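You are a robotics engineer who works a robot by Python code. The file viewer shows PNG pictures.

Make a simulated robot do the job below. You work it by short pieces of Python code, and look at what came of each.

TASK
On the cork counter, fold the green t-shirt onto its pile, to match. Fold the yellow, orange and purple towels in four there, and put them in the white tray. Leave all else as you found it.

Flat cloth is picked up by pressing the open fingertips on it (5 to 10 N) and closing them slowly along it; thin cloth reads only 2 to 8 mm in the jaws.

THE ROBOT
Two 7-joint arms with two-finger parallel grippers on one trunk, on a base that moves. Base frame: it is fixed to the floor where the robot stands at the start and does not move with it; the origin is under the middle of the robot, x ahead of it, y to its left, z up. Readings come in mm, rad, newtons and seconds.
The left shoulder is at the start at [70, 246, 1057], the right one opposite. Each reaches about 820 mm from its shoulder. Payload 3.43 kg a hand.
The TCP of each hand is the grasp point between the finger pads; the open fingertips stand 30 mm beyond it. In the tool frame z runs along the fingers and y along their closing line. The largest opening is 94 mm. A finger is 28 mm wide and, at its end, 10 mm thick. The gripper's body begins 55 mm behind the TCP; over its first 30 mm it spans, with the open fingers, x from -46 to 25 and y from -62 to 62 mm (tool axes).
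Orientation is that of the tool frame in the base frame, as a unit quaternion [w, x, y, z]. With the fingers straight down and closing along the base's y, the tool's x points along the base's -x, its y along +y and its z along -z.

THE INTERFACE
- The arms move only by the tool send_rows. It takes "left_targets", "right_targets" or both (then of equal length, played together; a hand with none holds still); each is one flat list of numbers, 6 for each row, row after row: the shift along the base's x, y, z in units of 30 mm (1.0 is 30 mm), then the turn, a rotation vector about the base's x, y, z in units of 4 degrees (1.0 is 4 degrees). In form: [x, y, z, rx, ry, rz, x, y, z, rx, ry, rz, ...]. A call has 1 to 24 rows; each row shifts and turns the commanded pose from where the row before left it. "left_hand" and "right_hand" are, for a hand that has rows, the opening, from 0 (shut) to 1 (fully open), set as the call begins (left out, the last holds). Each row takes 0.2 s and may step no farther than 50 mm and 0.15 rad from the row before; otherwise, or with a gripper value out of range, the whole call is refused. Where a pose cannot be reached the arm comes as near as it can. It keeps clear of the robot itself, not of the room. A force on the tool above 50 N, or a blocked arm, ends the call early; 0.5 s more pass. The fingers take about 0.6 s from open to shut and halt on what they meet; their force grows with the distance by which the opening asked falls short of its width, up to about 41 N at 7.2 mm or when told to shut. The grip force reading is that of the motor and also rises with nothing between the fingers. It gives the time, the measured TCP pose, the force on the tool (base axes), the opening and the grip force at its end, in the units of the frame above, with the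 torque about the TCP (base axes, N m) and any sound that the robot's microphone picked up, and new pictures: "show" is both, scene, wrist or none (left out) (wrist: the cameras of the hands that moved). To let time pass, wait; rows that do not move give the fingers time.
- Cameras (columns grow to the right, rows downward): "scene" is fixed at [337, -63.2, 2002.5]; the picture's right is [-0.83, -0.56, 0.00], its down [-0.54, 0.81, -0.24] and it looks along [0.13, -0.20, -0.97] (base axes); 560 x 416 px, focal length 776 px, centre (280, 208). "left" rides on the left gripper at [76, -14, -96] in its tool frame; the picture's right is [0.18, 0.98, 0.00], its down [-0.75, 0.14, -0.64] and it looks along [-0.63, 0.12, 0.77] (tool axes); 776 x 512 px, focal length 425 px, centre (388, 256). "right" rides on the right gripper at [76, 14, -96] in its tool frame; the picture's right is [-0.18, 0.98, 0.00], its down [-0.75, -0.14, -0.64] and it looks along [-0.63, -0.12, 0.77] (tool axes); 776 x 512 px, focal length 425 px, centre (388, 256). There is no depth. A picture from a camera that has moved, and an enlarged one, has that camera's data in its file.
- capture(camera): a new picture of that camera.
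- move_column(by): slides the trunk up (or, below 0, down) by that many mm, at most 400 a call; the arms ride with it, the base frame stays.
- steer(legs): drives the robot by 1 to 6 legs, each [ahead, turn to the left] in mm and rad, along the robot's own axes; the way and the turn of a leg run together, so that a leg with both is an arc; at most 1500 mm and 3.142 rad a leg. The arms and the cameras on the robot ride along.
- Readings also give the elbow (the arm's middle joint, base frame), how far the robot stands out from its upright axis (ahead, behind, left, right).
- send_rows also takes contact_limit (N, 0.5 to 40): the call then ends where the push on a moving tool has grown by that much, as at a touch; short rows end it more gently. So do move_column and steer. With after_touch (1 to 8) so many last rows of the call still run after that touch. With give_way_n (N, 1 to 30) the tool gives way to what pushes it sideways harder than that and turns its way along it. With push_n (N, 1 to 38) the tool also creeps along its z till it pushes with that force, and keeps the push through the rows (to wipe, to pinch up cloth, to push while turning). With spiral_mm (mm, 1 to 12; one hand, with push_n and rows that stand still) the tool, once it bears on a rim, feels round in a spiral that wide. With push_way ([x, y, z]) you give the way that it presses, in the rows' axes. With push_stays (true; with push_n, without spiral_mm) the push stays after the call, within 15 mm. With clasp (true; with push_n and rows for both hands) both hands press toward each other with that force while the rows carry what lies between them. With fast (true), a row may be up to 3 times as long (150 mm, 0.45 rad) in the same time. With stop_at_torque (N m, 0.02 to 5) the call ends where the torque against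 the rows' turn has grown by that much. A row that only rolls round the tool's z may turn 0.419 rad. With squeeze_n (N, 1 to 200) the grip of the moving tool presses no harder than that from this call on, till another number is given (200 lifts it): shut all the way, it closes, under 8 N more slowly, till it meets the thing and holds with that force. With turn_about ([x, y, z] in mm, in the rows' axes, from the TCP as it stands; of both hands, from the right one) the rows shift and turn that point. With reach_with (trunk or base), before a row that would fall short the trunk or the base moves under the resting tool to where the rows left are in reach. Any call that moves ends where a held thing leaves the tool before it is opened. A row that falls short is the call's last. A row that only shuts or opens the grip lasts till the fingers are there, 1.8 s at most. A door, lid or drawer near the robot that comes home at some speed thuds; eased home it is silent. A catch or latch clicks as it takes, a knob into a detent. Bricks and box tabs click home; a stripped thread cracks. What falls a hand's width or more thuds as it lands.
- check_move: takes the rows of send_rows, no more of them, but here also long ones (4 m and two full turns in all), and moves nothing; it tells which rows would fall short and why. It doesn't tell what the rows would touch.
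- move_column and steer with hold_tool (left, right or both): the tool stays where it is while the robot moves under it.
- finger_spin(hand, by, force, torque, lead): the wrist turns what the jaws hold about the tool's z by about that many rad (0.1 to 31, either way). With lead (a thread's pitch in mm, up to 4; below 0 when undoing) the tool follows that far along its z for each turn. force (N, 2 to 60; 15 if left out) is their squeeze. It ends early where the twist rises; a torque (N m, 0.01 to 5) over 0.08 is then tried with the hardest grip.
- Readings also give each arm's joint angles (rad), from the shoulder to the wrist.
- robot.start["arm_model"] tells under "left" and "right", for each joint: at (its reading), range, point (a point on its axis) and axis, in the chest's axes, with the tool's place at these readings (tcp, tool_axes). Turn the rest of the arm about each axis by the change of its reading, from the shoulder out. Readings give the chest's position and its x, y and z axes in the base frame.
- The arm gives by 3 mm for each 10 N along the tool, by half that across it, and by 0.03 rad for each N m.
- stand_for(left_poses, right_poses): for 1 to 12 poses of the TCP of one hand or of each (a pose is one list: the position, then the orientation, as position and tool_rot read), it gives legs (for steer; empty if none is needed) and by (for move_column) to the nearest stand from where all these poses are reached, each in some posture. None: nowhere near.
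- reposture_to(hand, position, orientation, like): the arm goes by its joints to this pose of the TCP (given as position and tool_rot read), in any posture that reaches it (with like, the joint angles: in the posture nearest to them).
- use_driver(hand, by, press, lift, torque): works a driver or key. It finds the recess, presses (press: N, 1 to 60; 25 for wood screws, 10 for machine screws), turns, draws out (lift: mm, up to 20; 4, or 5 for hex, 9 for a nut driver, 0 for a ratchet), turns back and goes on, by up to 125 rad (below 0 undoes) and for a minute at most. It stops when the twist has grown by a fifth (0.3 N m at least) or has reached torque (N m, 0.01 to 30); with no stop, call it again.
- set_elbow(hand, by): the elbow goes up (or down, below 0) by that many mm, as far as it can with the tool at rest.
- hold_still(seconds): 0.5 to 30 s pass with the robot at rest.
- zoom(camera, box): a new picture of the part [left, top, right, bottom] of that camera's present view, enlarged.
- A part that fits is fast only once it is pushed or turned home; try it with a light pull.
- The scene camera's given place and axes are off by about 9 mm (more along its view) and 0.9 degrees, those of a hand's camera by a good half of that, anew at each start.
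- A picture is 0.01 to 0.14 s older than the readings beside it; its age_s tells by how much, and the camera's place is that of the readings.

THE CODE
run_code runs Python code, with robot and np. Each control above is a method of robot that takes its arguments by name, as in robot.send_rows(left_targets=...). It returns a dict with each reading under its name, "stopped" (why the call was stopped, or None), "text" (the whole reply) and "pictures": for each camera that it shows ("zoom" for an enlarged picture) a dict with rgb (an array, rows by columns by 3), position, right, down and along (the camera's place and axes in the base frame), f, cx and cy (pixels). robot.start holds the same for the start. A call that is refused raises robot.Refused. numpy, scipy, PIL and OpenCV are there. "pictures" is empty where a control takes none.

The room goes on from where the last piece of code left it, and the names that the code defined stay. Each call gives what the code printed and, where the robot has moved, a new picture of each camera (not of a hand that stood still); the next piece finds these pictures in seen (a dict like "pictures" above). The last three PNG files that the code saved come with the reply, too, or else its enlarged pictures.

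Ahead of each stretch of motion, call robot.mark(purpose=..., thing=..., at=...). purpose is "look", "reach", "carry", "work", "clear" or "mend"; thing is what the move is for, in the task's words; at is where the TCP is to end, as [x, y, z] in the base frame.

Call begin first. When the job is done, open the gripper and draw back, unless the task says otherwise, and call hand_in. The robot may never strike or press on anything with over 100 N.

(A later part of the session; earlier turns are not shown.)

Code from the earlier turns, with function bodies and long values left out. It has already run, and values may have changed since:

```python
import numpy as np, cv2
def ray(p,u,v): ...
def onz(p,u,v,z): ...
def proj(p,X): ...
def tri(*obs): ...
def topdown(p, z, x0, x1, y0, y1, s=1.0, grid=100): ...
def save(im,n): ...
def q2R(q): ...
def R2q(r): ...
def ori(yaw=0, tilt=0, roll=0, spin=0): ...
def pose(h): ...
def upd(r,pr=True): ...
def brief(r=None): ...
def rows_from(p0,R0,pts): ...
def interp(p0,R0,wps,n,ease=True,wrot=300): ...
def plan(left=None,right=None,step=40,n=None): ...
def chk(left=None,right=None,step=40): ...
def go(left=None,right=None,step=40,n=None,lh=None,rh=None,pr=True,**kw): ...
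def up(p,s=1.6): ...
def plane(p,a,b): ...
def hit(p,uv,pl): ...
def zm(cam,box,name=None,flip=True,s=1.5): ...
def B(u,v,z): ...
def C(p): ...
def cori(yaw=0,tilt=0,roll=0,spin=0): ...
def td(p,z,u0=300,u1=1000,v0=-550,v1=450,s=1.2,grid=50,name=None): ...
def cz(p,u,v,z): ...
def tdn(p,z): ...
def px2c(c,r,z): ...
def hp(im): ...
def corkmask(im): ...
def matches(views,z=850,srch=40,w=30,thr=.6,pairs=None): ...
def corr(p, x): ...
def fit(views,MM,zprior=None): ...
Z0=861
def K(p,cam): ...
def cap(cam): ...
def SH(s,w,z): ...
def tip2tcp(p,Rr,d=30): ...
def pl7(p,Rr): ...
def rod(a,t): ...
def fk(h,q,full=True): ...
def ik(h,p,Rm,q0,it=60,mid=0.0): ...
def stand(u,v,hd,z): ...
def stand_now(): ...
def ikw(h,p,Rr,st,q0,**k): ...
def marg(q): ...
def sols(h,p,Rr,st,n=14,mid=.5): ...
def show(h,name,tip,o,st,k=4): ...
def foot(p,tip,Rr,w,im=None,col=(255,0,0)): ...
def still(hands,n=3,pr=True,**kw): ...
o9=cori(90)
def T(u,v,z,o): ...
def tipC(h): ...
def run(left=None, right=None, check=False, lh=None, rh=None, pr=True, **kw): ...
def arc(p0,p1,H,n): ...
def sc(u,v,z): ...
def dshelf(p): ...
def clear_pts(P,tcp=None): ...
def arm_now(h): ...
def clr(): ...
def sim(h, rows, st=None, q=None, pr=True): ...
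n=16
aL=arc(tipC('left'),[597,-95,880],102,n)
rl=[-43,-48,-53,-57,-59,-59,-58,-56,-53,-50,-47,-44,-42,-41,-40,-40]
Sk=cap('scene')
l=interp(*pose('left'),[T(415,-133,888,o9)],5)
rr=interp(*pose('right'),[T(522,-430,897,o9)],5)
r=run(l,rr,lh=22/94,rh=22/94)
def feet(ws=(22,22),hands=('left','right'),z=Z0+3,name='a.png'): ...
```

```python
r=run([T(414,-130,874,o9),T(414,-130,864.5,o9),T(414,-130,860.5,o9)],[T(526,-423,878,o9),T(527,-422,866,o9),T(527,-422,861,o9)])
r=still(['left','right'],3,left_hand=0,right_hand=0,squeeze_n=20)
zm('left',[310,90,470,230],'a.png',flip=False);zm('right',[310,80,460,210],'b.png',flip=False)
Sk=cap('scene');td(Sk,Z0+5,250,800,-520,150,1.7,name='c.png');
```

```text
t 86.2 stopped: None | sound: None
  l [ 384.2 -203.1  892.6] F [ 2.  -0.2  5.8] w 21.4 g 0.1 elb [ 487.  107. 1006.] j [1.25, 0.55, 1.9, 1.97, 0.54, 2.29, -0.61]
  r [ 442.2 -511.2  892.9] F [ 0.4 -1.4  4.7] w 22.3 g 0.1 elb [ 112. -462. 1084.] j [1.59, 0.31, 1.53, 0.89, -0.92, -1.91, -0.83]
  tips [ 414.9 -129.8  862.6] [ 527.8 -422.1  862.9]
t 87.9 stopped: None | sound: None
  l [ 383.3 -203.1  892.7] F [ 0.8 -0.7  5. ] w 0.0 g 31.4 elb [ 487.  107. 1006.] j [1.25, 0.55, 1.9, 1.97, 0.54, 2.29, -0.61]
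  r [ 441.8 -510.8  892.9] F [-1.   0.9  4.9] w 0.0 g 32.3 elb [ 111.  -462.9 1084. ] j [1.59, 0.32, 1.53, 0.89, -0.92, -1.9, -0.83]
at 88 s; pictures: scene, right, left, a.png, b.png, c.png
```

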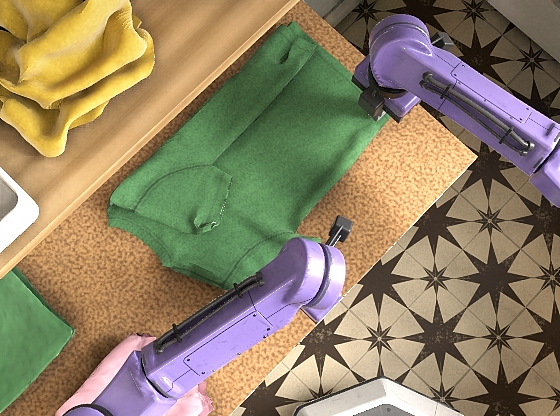

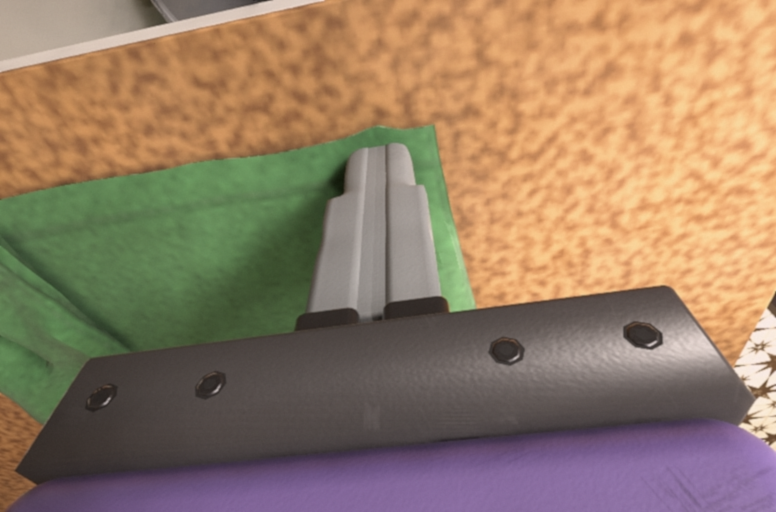

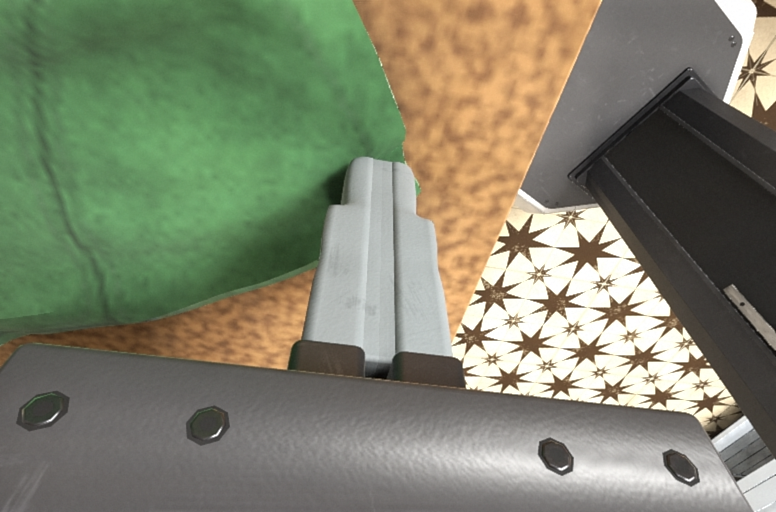

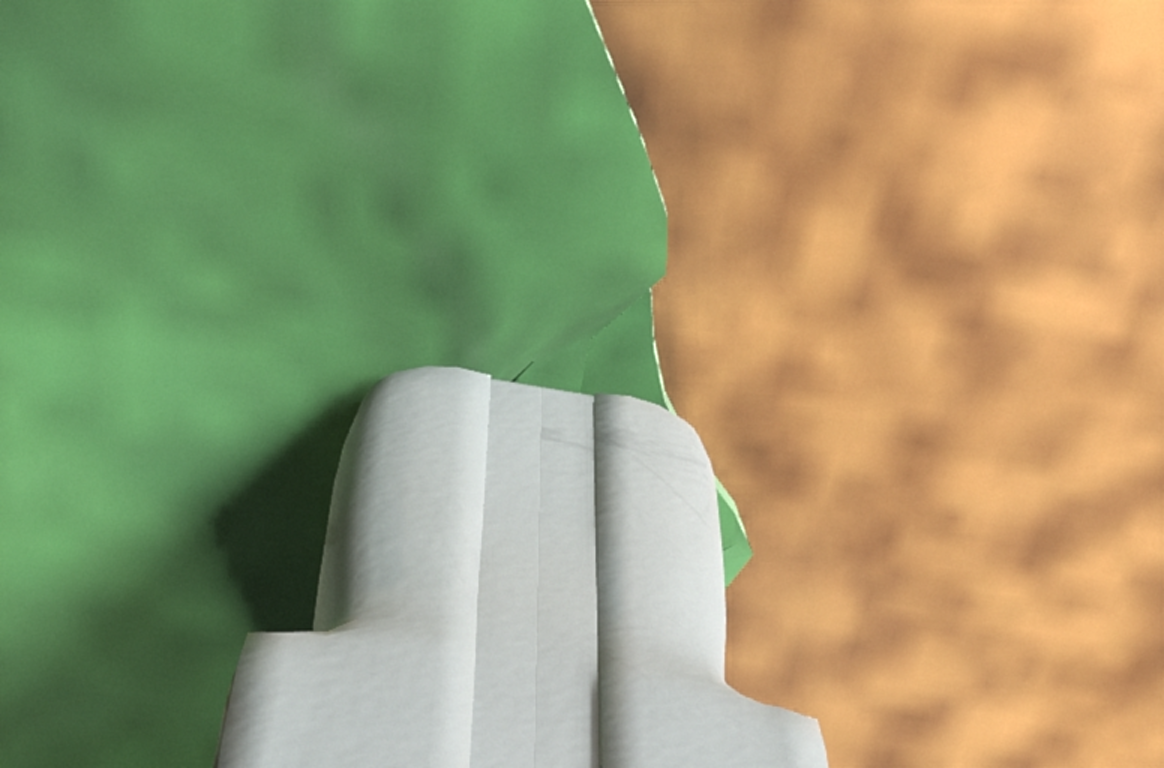

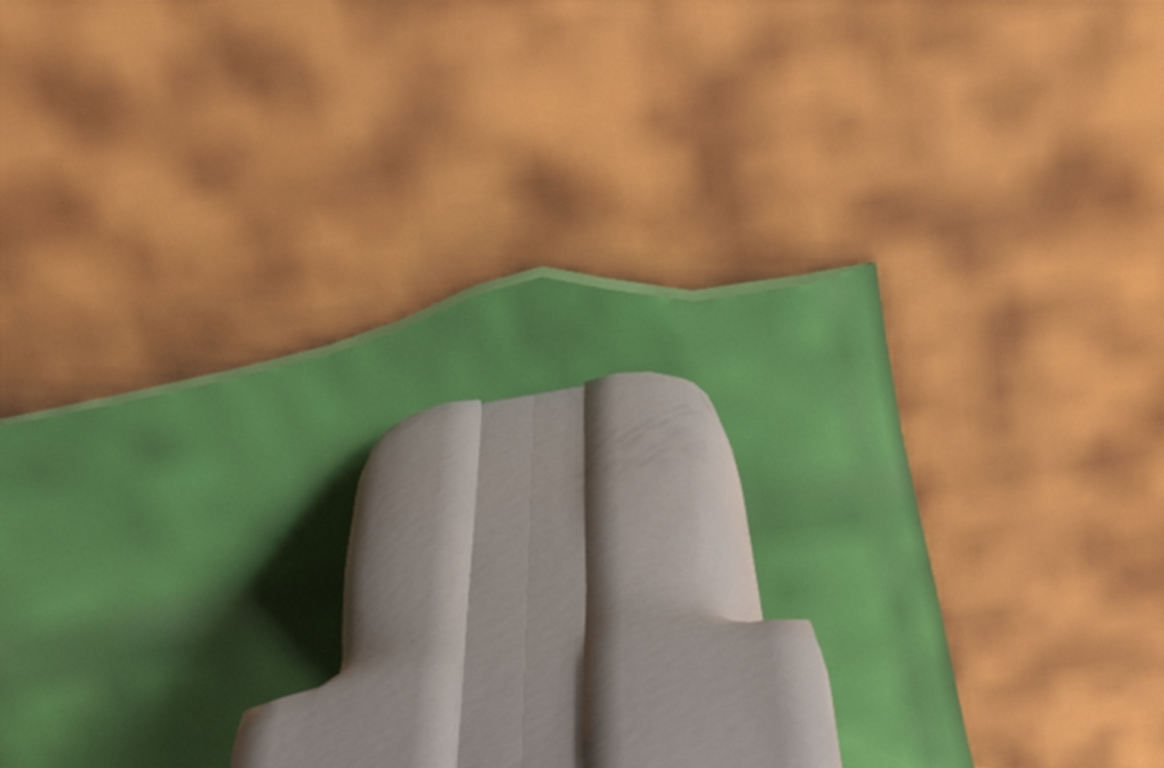

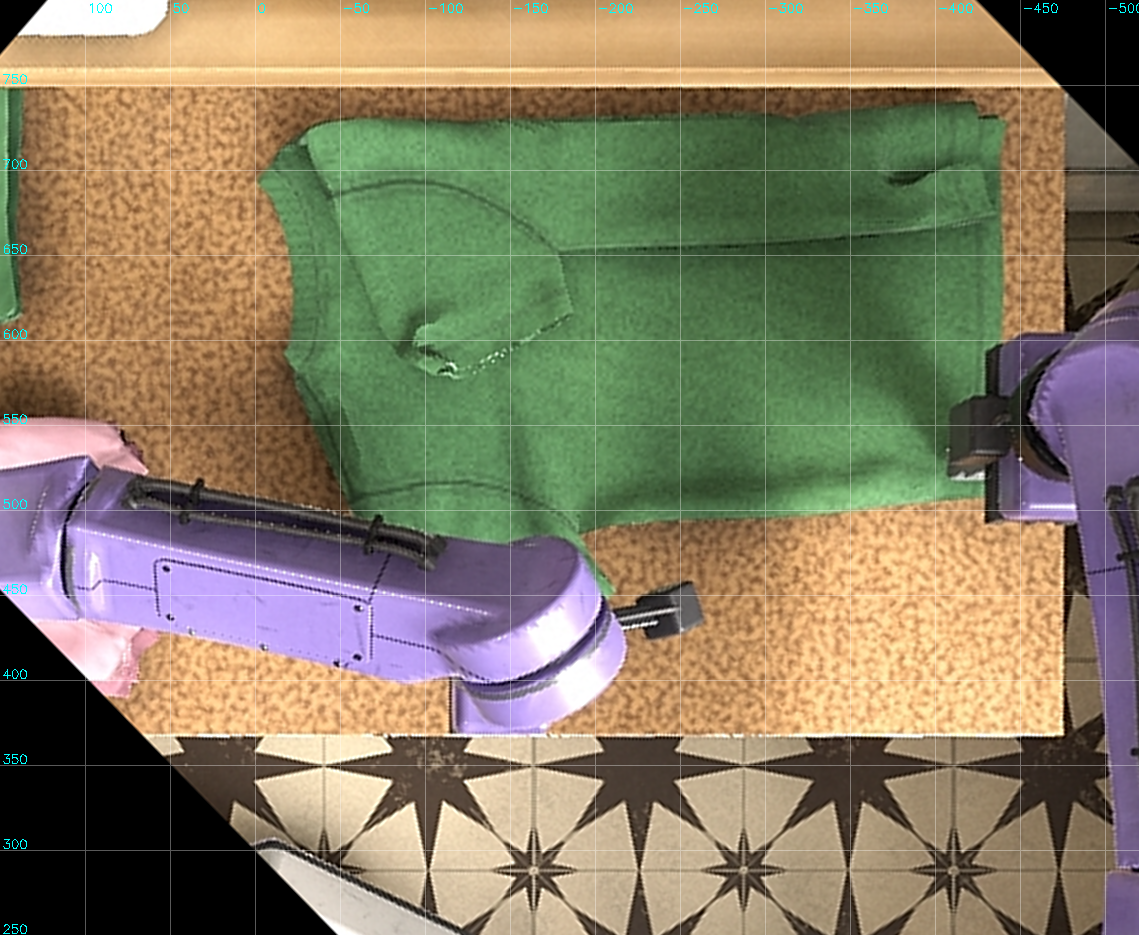

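```python
robot.mark(purpose='mend',thing='green t-shirt',at=B(428,-130,892).tolist())
r=run([T(414,-130,870,o9),T(418,-130,877,o9)],[T(527,-422,870,o9),T(529,-422,877,o9)],pr=False)
r=run([T(424,-130,877,o9),T(428,-130,873,o9),T(428,-130,865,o9),T(428,-130,860,o9)],[T(532,-422,877,o9),T(534,-422,873,o9),T(534,-422,865,o9),T(534,-422,860.5,o9)],lh=38/94,rh=38/94,show='wrist')
save(np.vstack([r['pictures']['left']['rgb'][:340],r['pictures']['right']['rgb'][:340]]),'c.png')
r=still(['left','right'],4,left_hand=0,right_hand=0,squeeze_n=7.5,push_n=7)
zm('left',[310,90,470,230],'a.png',flip=False);zm('right',[310,80,460,210],'b.png',flip=False);
```

```text
t 89.9 stopped: None | sound: None
  l [ 396.6 -206.3  892.6] F [ 0.8 -1.   6.6] w 37.9 g 0.0 elb [ 488.  108. 1010.] j [1.27, 0.56, 1.89, 1.93, 0.56, 2.27, -0.64]
  r [ 448.4 -512.4  893. ] F [ 1.2 -0.7  3.8] w 37.9 g 0.1 elb [ 118. -456. 1085.] j [1.6, 0.28, 1.52, 0.83, -0.91, -1.9, -0.87]
  tips [ 427.5 -130.5  862.6] [ 534.3 -422.1  863. ]
t 93.2 stopped: None | sound: None
  l [ 396.3 -205.5  892.6] F [ 0.8 -0.4  6.7] w 3.6 g 8.8 elb [ 488.  109. 1010.] j [1.27, 0.56, 1.89, 1.93, 0.56, 2.27, -0.64]
  r [ 448.2 -512.1  892.8] F [-0.6  1.4  7. ] w 2.5 g 14.6 elb [ 118. -456. 1086.] j [1.6, 0.28, 1.51, 0.84, -0.91, -1.89, -0.87]
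at 93 s; pictures: scene, right, left, c.png, a.png, b.png
```

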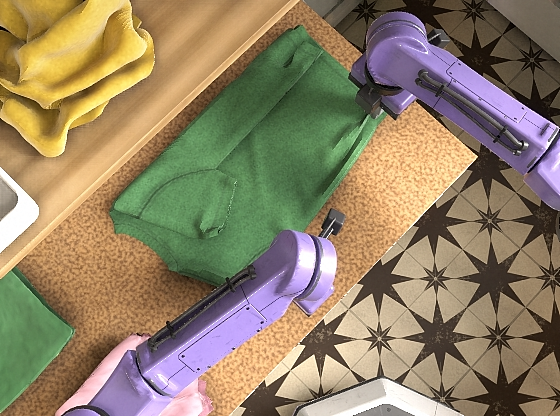

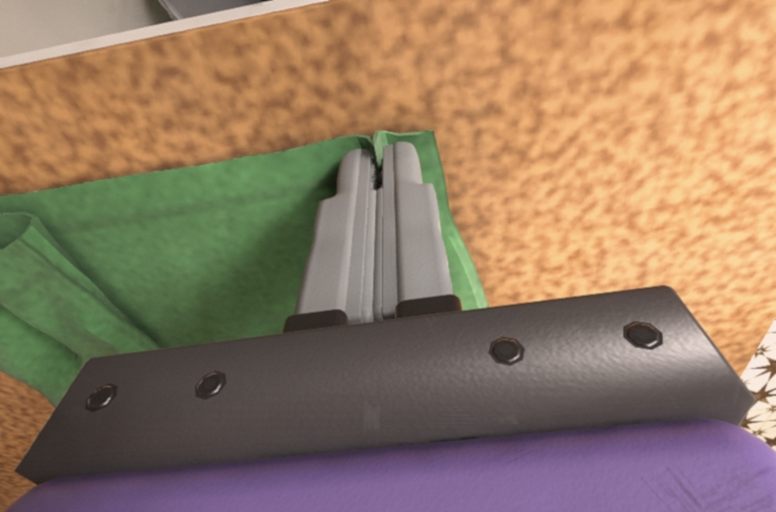

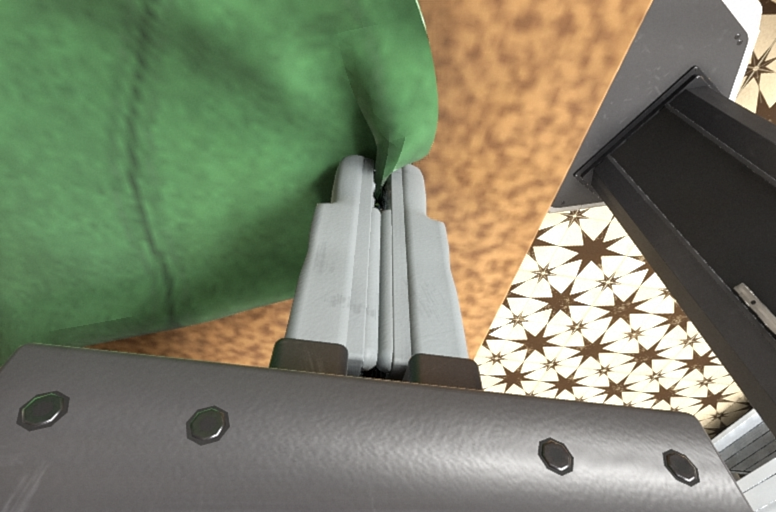

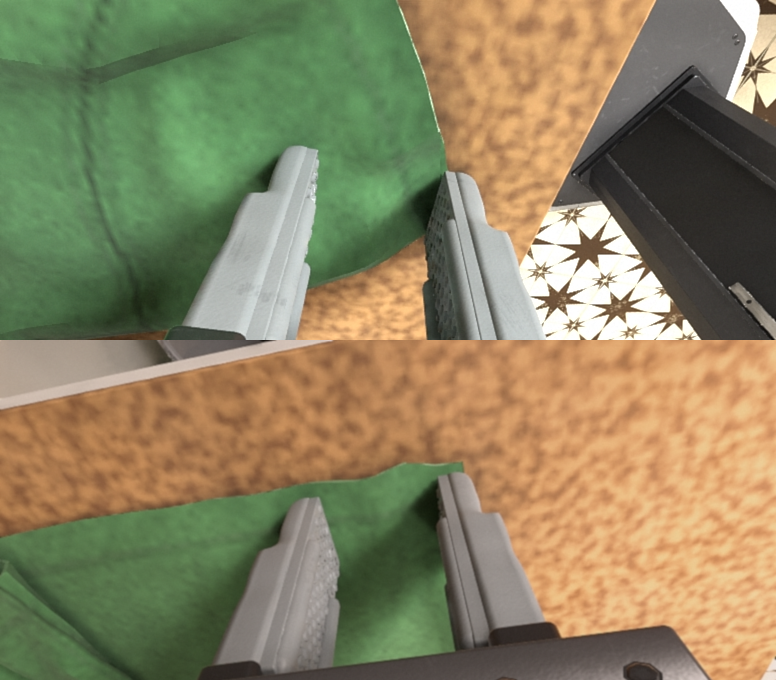

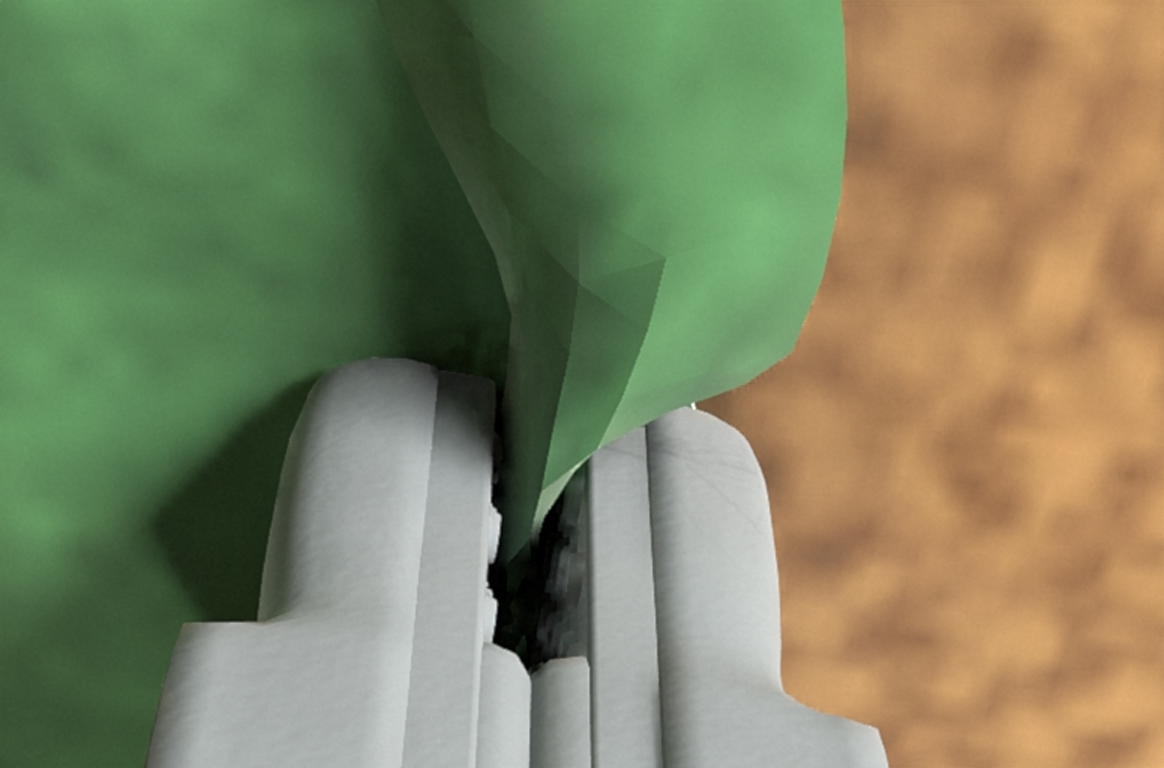

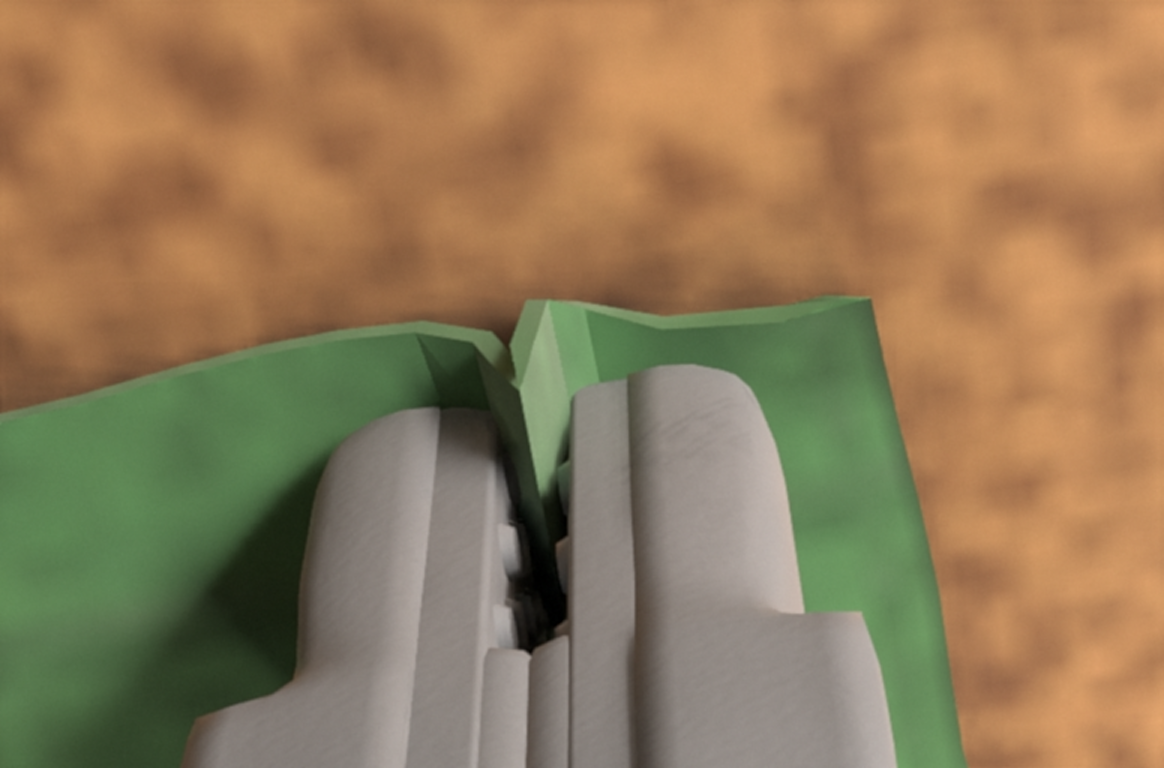

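```python
robot.mark(purpose='mend',thing='green t-shirt',at=B(520,-396,893).tolist())
r=run(right=[T(534,-422,867,o9),T(534,-422,874,o9)],pr=False)
r=run(right=[T(534,-421,878,o9),T(530,-412,884,o9),T(522,-398,884,cori(90,0,-5))],rh=30/94,squeeze_n=20)
feet((30,),('right',));Zr=K(zm('right',[280,30,520,300],'b.png',flip=False),'right')
Sk=cap('scene');td(Sk,Z0+5,250,800,-520,150,1.7,name='c.png');
```

```text
t 95.1 stopped: None | sound: None
  l [ 396.5 -205.7  892.5] F [-0.5  0.6  7.8] w 3.6 g 8.3 elb [ 488.  109. 1010.] j [1.27, 0.56, 1.89, 1.93, 0.57, 2.27, -0.64]
  r [ 438.4 -485.4  914.6] F [ 0.1 -0.3  0. ] w 29.5 g 0.2 elb [  86. -481. 1101.] j [1.66, 0.42, 1.49, 1.15, -0.95, -1.79, -0.74]
  tips [ 427.4 -130.1  862.5] [ 522.2 -397.6  884.7]
at 95 s; pictures: scene, right, a.png, b.png, c.png
```

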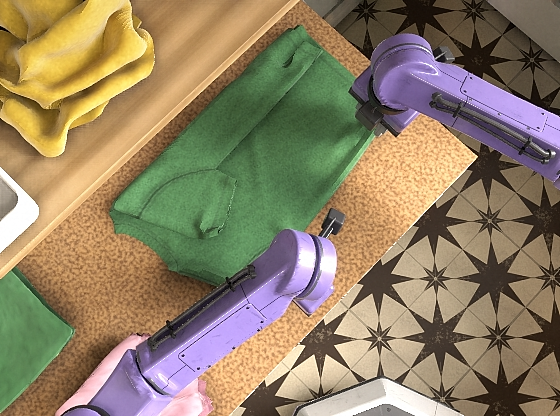

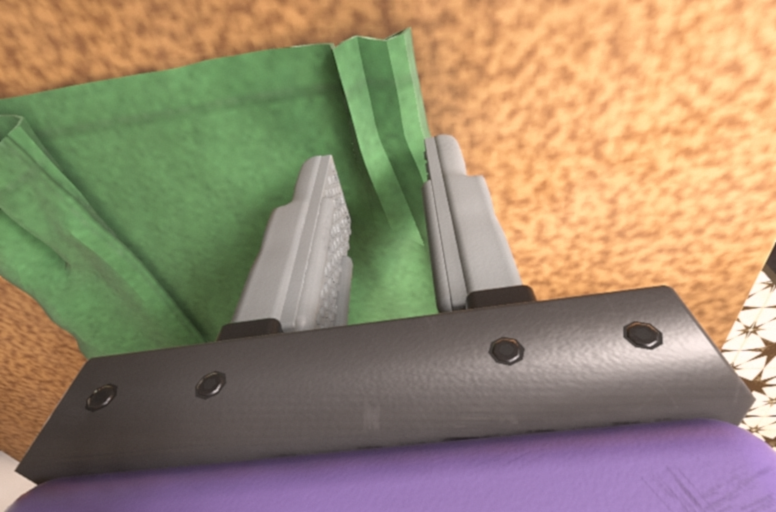

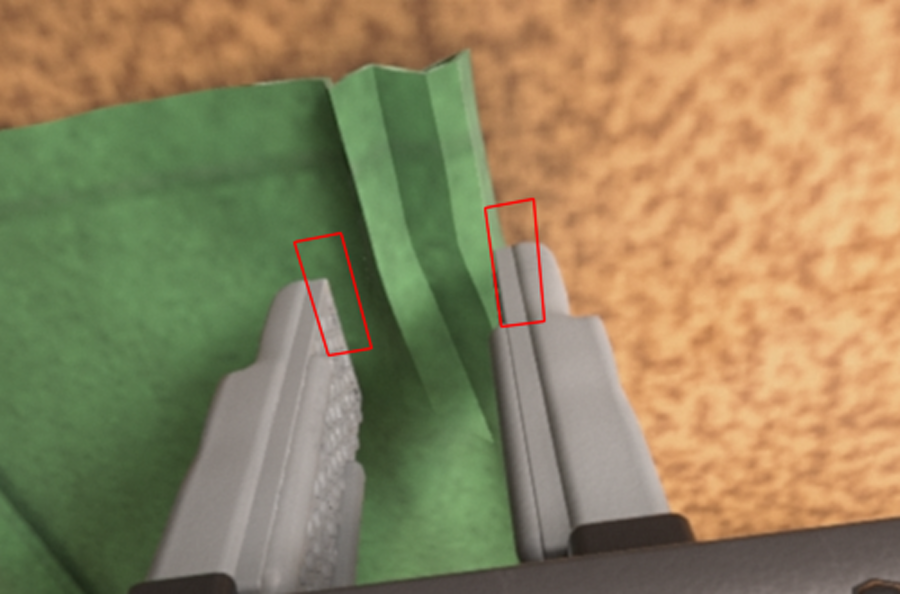

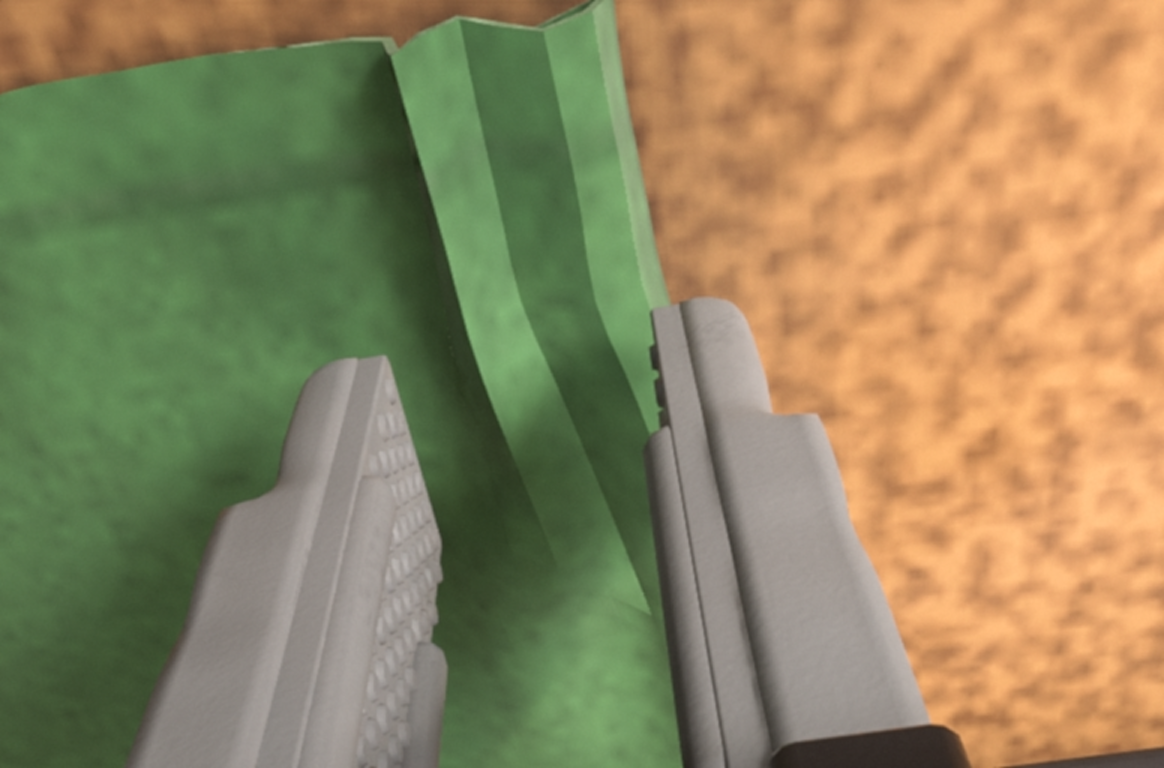

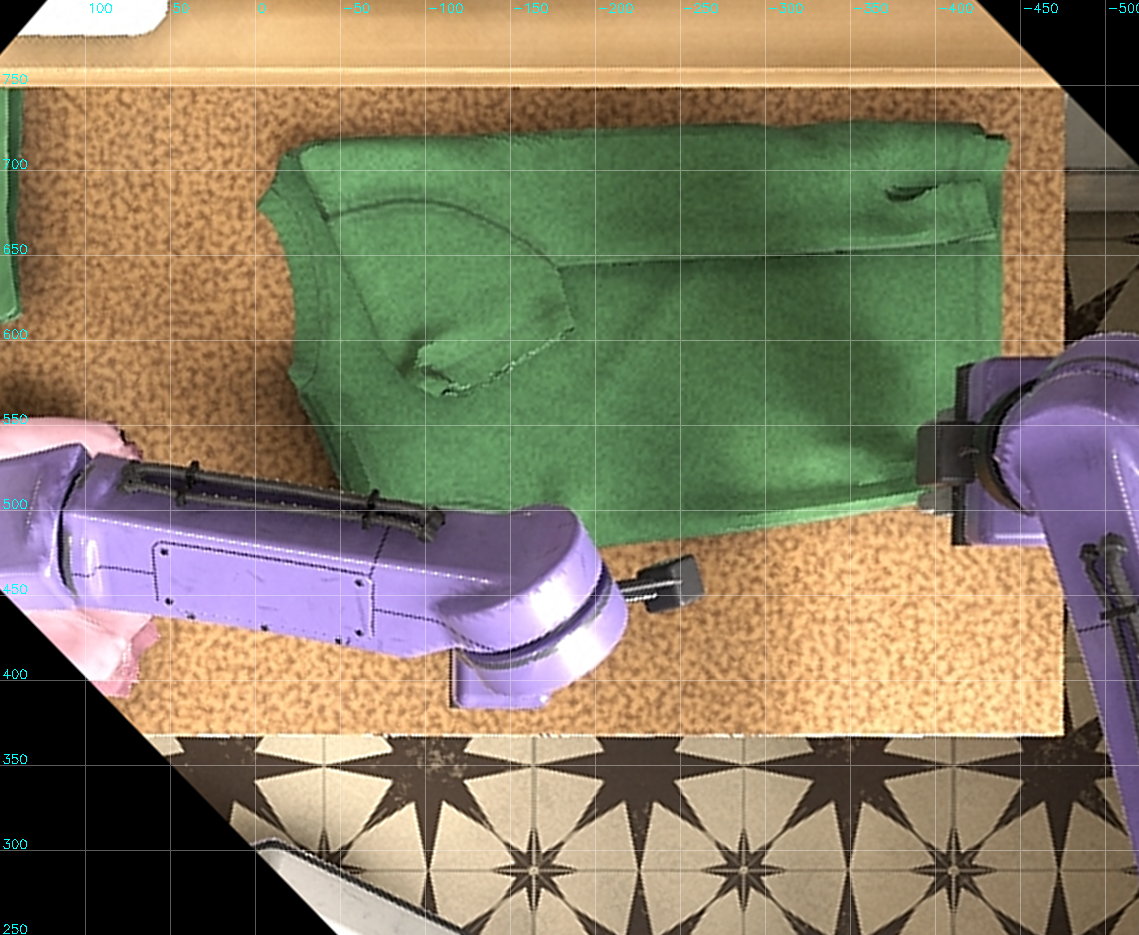

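```python
o=cori(97,0,-3)
r=run(right=[T(518,-396,875,o),T(517,-396,866,o),T(517,-396,861,o)],rh=33/94)
r=still(['right'],4,right_hand=0,squeeze_n=7.5,push_n=6)
zm('right',[300,60,470,230],'a.png',flip=False);
```

```text
t 95.9 stopped: None | sound: None
  l [ 396.5 -205.7  892.6] F [0.1 0.3 6.8] w 3.6 g 8.4 elb [ 488.  109. 1011.] j [1.27, 0.56, 1.89, 1.93, 0.56, 2.26, -0.64]
  r [ 434.9 -483.8  891.8] F [-0.9  0.4  2.8] w 33.4 g 0.1 elb [  90. -480. 1085.] j [1.59, 0.41, 1.54, 1.11, -0.97, -1.82, -0.86]
  tips [ 427.4 -130.1  862.6] [ 517.2 -396.   861.8]
t 98.9 stopped: None | sound: None
  l [ 396.4 -205.6  892.6] F [ 0.4 -0.3  6.7] w 3.6 g 8.1 elb [ 488.  109. 1011.] j [1.27, 0.56, 1.89, 1.93, 0.56, 2.26, -0.64]
  r [ 435.3 -483.4  892.3] F [1.2 1.8 5.7] w 3.9 g 7.5 elb [  90. -479. 1086.] j [1.6, 0.41, 1.53, 1.11, -0.97, -1.81, -0.87]
at 99 s; pictures: scene, right, a.png
```

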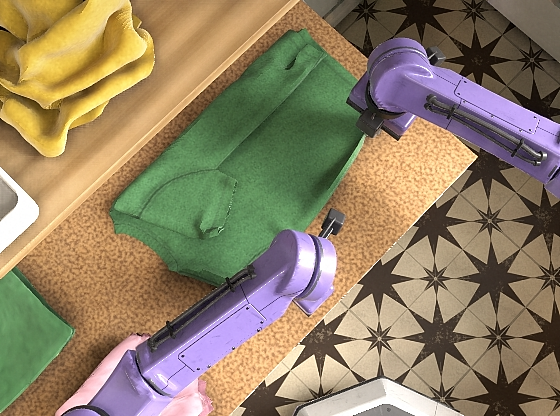

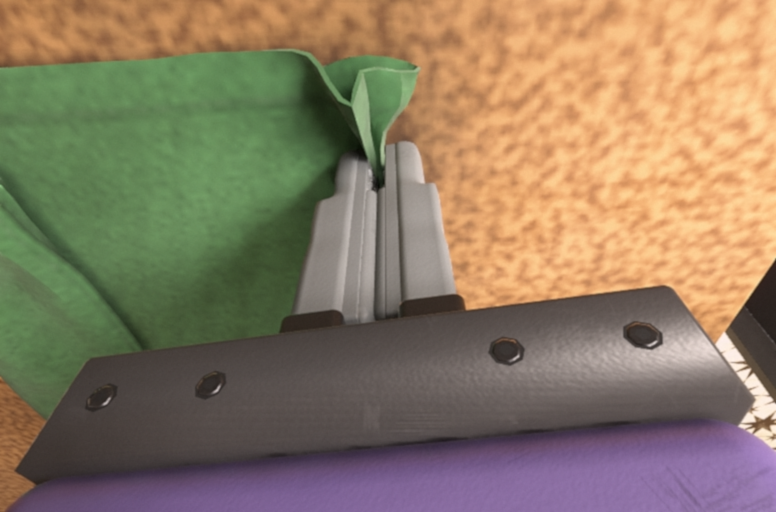

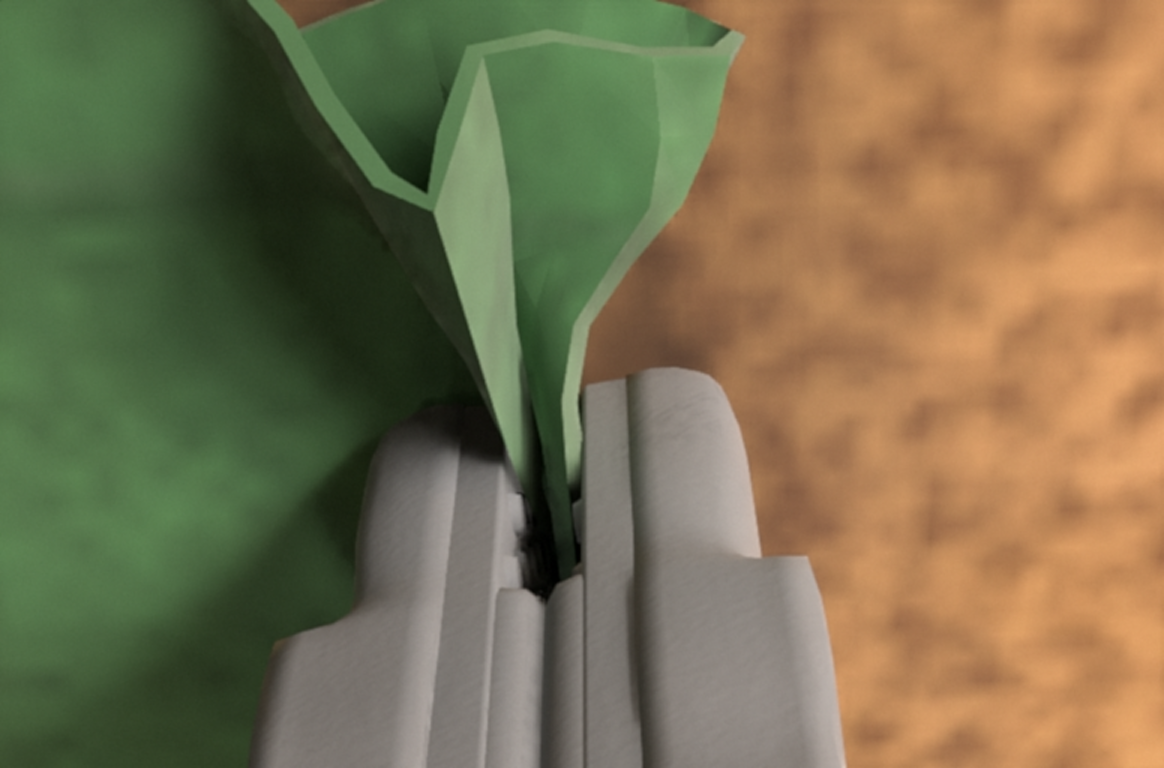

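```python
l=interp(*pose('left'),[T(415,-128,876,o9),T(285,-118,880,o9)],9);rr=interp(*pose('right'),[T(505,-395,874,cori(95)),T(372,-390,877,o9)],9)
sim('left',l);sim('right',rr)
if run(l,rr,check=True):
    robot.mark(purpose='work',thing='green t-shirt',at=l[-1][0].tolist())
    r=run(l,rr,lh=0,rh=0,squeeze_n=200)
    Sk=cap('scene');td(Sk,Z0+5,250,800,-520,150,1.7,name='a.png');
```

```text
left err 0 margin 0.27 gaps [178, 184, 187, 189, 191, 194, 197, 200, 201] elbow end [454. 154. 998.] [1.24, 0.41, 1.88, 2.25, 0.5, 2.43, -0.28]
right err 0 margin 0.69 gaps [105, 111, 127, 143, 160, 177, 194, 212, 221] elbow end [  65. -526. 1106.] [1.71, 0.86, 1.45, 1.82, -0.89, -1.86, -0.47]
9 every row is in reach
t 101.3 stopped: None | sound: None
  l [ 259.8 -168.4  907. ] F [ 0.7 -0.2  0.2] w 3.4 g 7.5 elb [476.  69. 998.] j [1.25, 0.41, 1.87, 2.25, 0.53, 2.41, -0.26]
  r [ 293.9 -451.9  902.7] F [ 0.3 -0.2 -0.3] w 3.4 g 5.6 elb [ -32. -531. 1103.] j [1.71, 0.87, 1.45, 1.83, -0.89, -1.86, -0.47]
  tips [ 286.  -118.2  877. ] [ 371.3 -390.7  872.7]
at 101 s; pictures: scene, right, left, a.png
```

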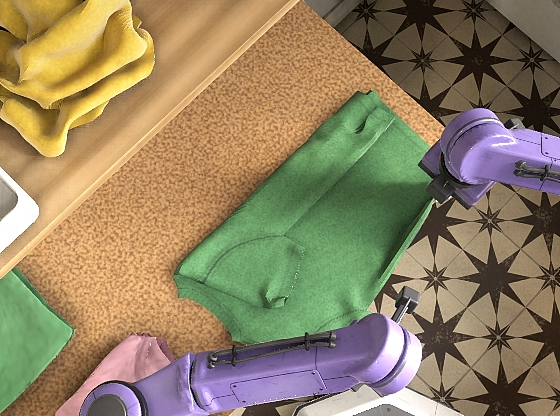

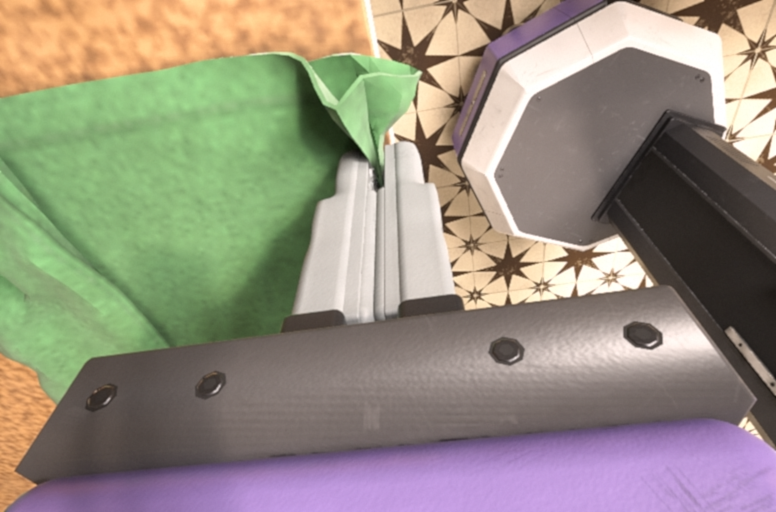

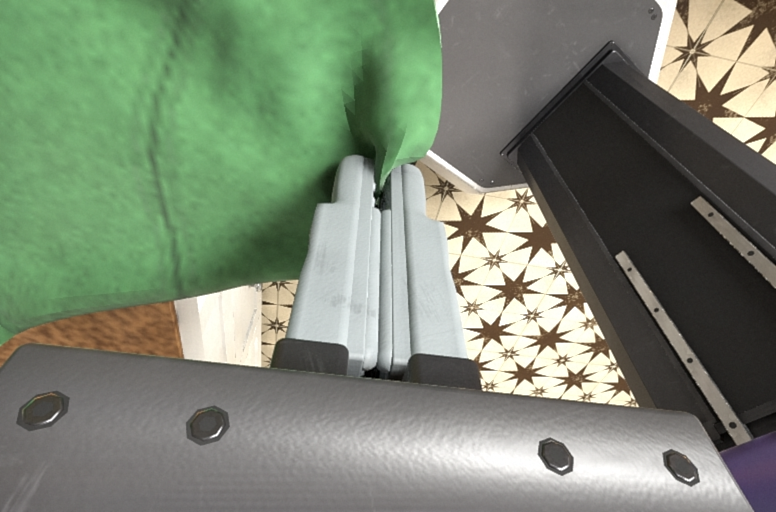

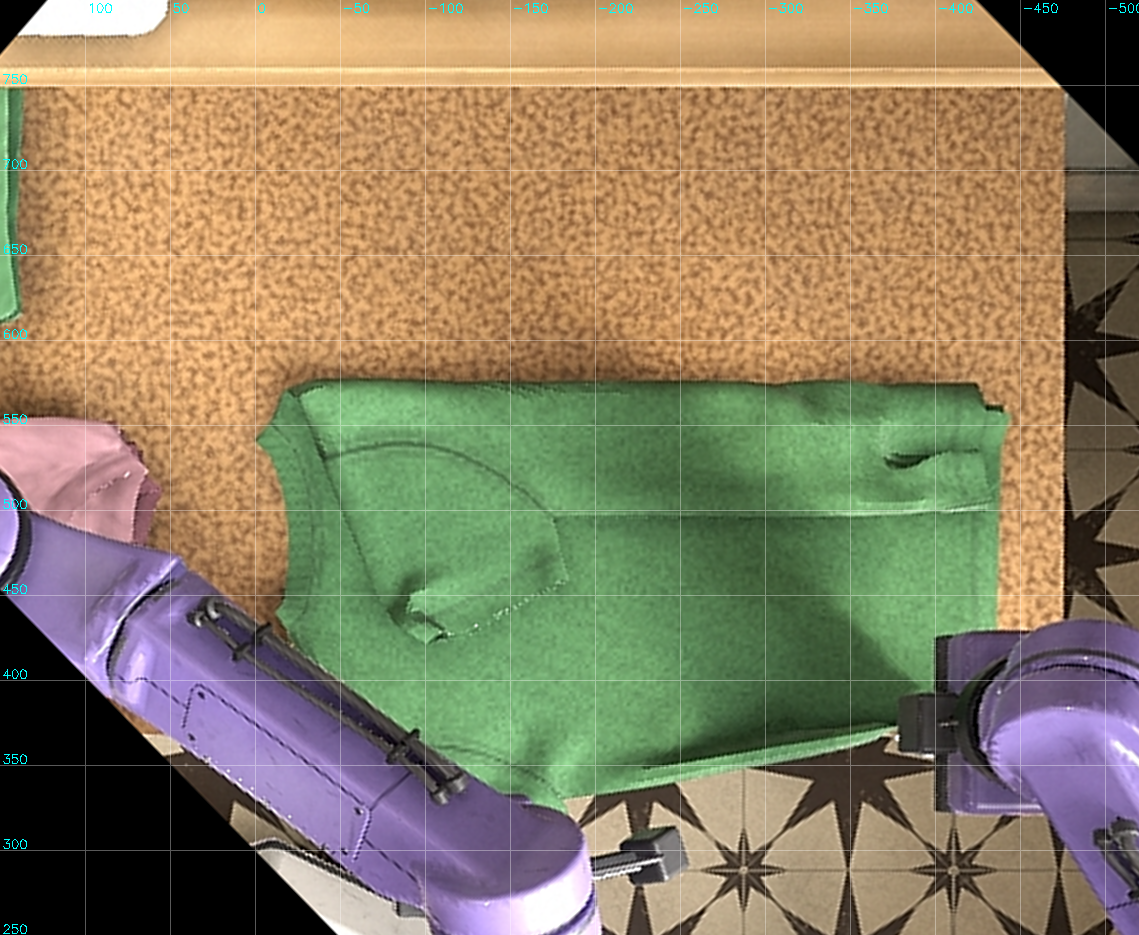

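```python
n=16
aL=arc(tipC('left'),[511,-116,885],84,n);aR=arc(tipC('right'),[428,-392,878],17,n)
rl=[0,1,2,3,5,6,8,10,12,14,17,20,24,28,32,35]
l=[T(*p,cori(90,0,a)) for p,a in zip(aL,rl)];rr=[T(*p,cori(90,0,35*(k+1)/n)) for k,p in enumerate(aR)]
sim('left',l);sim('right',rr)
if run(l,rr,check=True):
    robot.mark(purpose='work',thing='green t-shirt',at=l[-1][0].tolist())
    r=run(l,rr);clr()
    Sk=cap('scene');td(Sk,Z0+8,250,800,-520,150,1.7,name='a.png');
```

```text
left err 0 margin 0.27 gaps [191, 183, 176, 169, 164, 158, 152, 137, 113, 85, 56, 33, 19, 24, 43, 65] elbow end [ 465.  171. 1037.] [1.39, 0.48, 1.83, 1.19, 0.98, 2.47, -1.28]
right err 0 margin 0.2 gaps [214, 203, 192, 181, 168, 156, 144, 132, 121, 112, 104, 98, 94, 92, 92, 95] elbow end [ 222. -388. 1106.] [1.72, 0.12, 1.08, 0.71, 0.04, -2.66, -0.39]
16 every row is in reach
t 105.0 stopped: None | sound: None
  l [ 497.3 -210.   909.9] F [0.7 0.2 0.6] w 3.3 g 7.4 elb [ 489.   84. 1038.] j [1.4, 0.49, 1.83, 1.19, 0.98, 2.46, -1.28]
  r [ 366.5 -466.3  902.7] F [0.  1.  0.1] w 3.4 g 5.3 elb [ 148. -421. 1108.] j [1.73, 0.11, 1.06, 0.71, 0.04, -2.64, -0.41]
  tips [ 510.1 -115.8  885.3] [ 428.1 -391.9  878.1]
   left elbow [ 465.  172. 1038.] wrist [ 636. -116. 1065.] shelf gap [166.  66.  68.]
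   right elbow [ 222. -387. 1108.] wrist [ 554. -391. 1058.] shelf gap [362.  95.  97.]
at 105 s; pictures: scene, right, left, a.png
```

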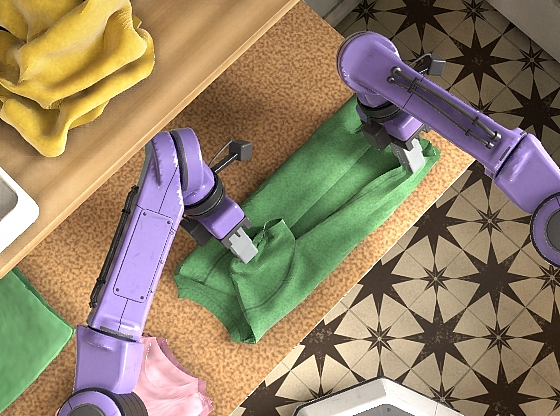

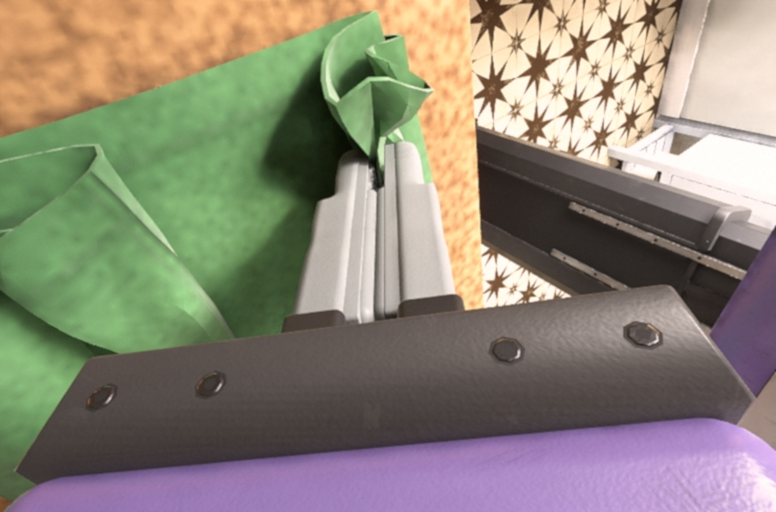

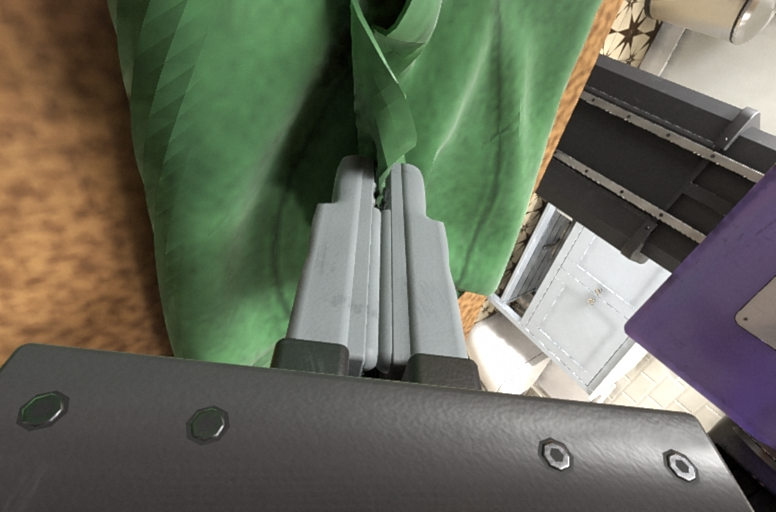

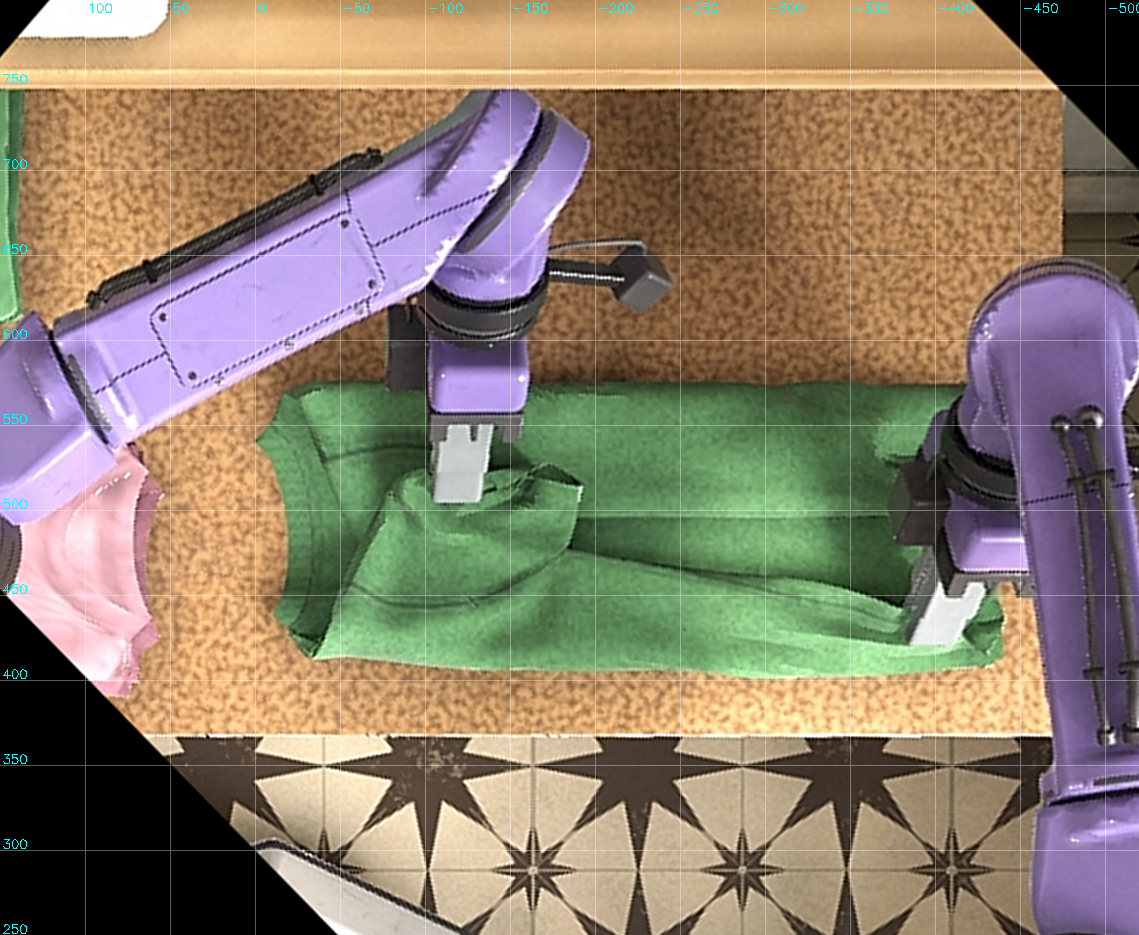

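```python
robot.mark(purpose='work',thing='green t-shirt',at=l[-1][0].tolist())
r=run([T(504,-114,884,cori(90,0,37)),T(498,-112,882,cori(90,0,40))],[T(427,-392,876,cori(90,0,35)),T(426,-392,875,cori(90,0,35))],pr=False)
robot.mark(purpose='clear',thing='green t-shirt',at=B(520,-112,950).tolist())
l=[T(498,-112,882,cori(90,0,40)),T(499,-112,884,cori(90,0,40)),T(506,-112,891,cori(90,0,36)),T(515,-112,901,cori(90,0,26)),T(520,-114,913,cori(90,0,14)),T(520,-118,925,cori(90,0,4))]
rr=[T(426,-392,876,cori(90,0,35)),T(427,-392,878,cori(90,0,35)),T(433,-392,886,cori(90,0,32)),T(440,-393,898,cori(90,0,24)),T(445,-395,912,cori(90,0,14)),T(447,-397,925,cori(90,0,4))]
sim('left',l)
r=run(l,rr,lh=16/94,rh=16/94,squeeze_n=20)
Sk=cap('scene');td(Sk,Z0+8,250,800,-520,150,1.7,name='a.png');
```

```text
left err 0 margin 0.37 gaps [80, 78, 61, 34, 29, 52] elbow end [ 468.  201. 1064.] [1.48, 0.59, 1.87, 1.61, 0.73, 2.31, -0.95]
Traceback (most recent call last):
  File "code61", line 8, in <module>
    r=run(l,rr,lh=16/94,rh=16/94,squeeze_n=20)
  File "code26", line 16, in run
    r=robot.send_rows(**b,**kw);upd(r,False)
Refused: row 4 steps farther than a row can; nothing moved
at 106 s; pictures: scene, left
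```

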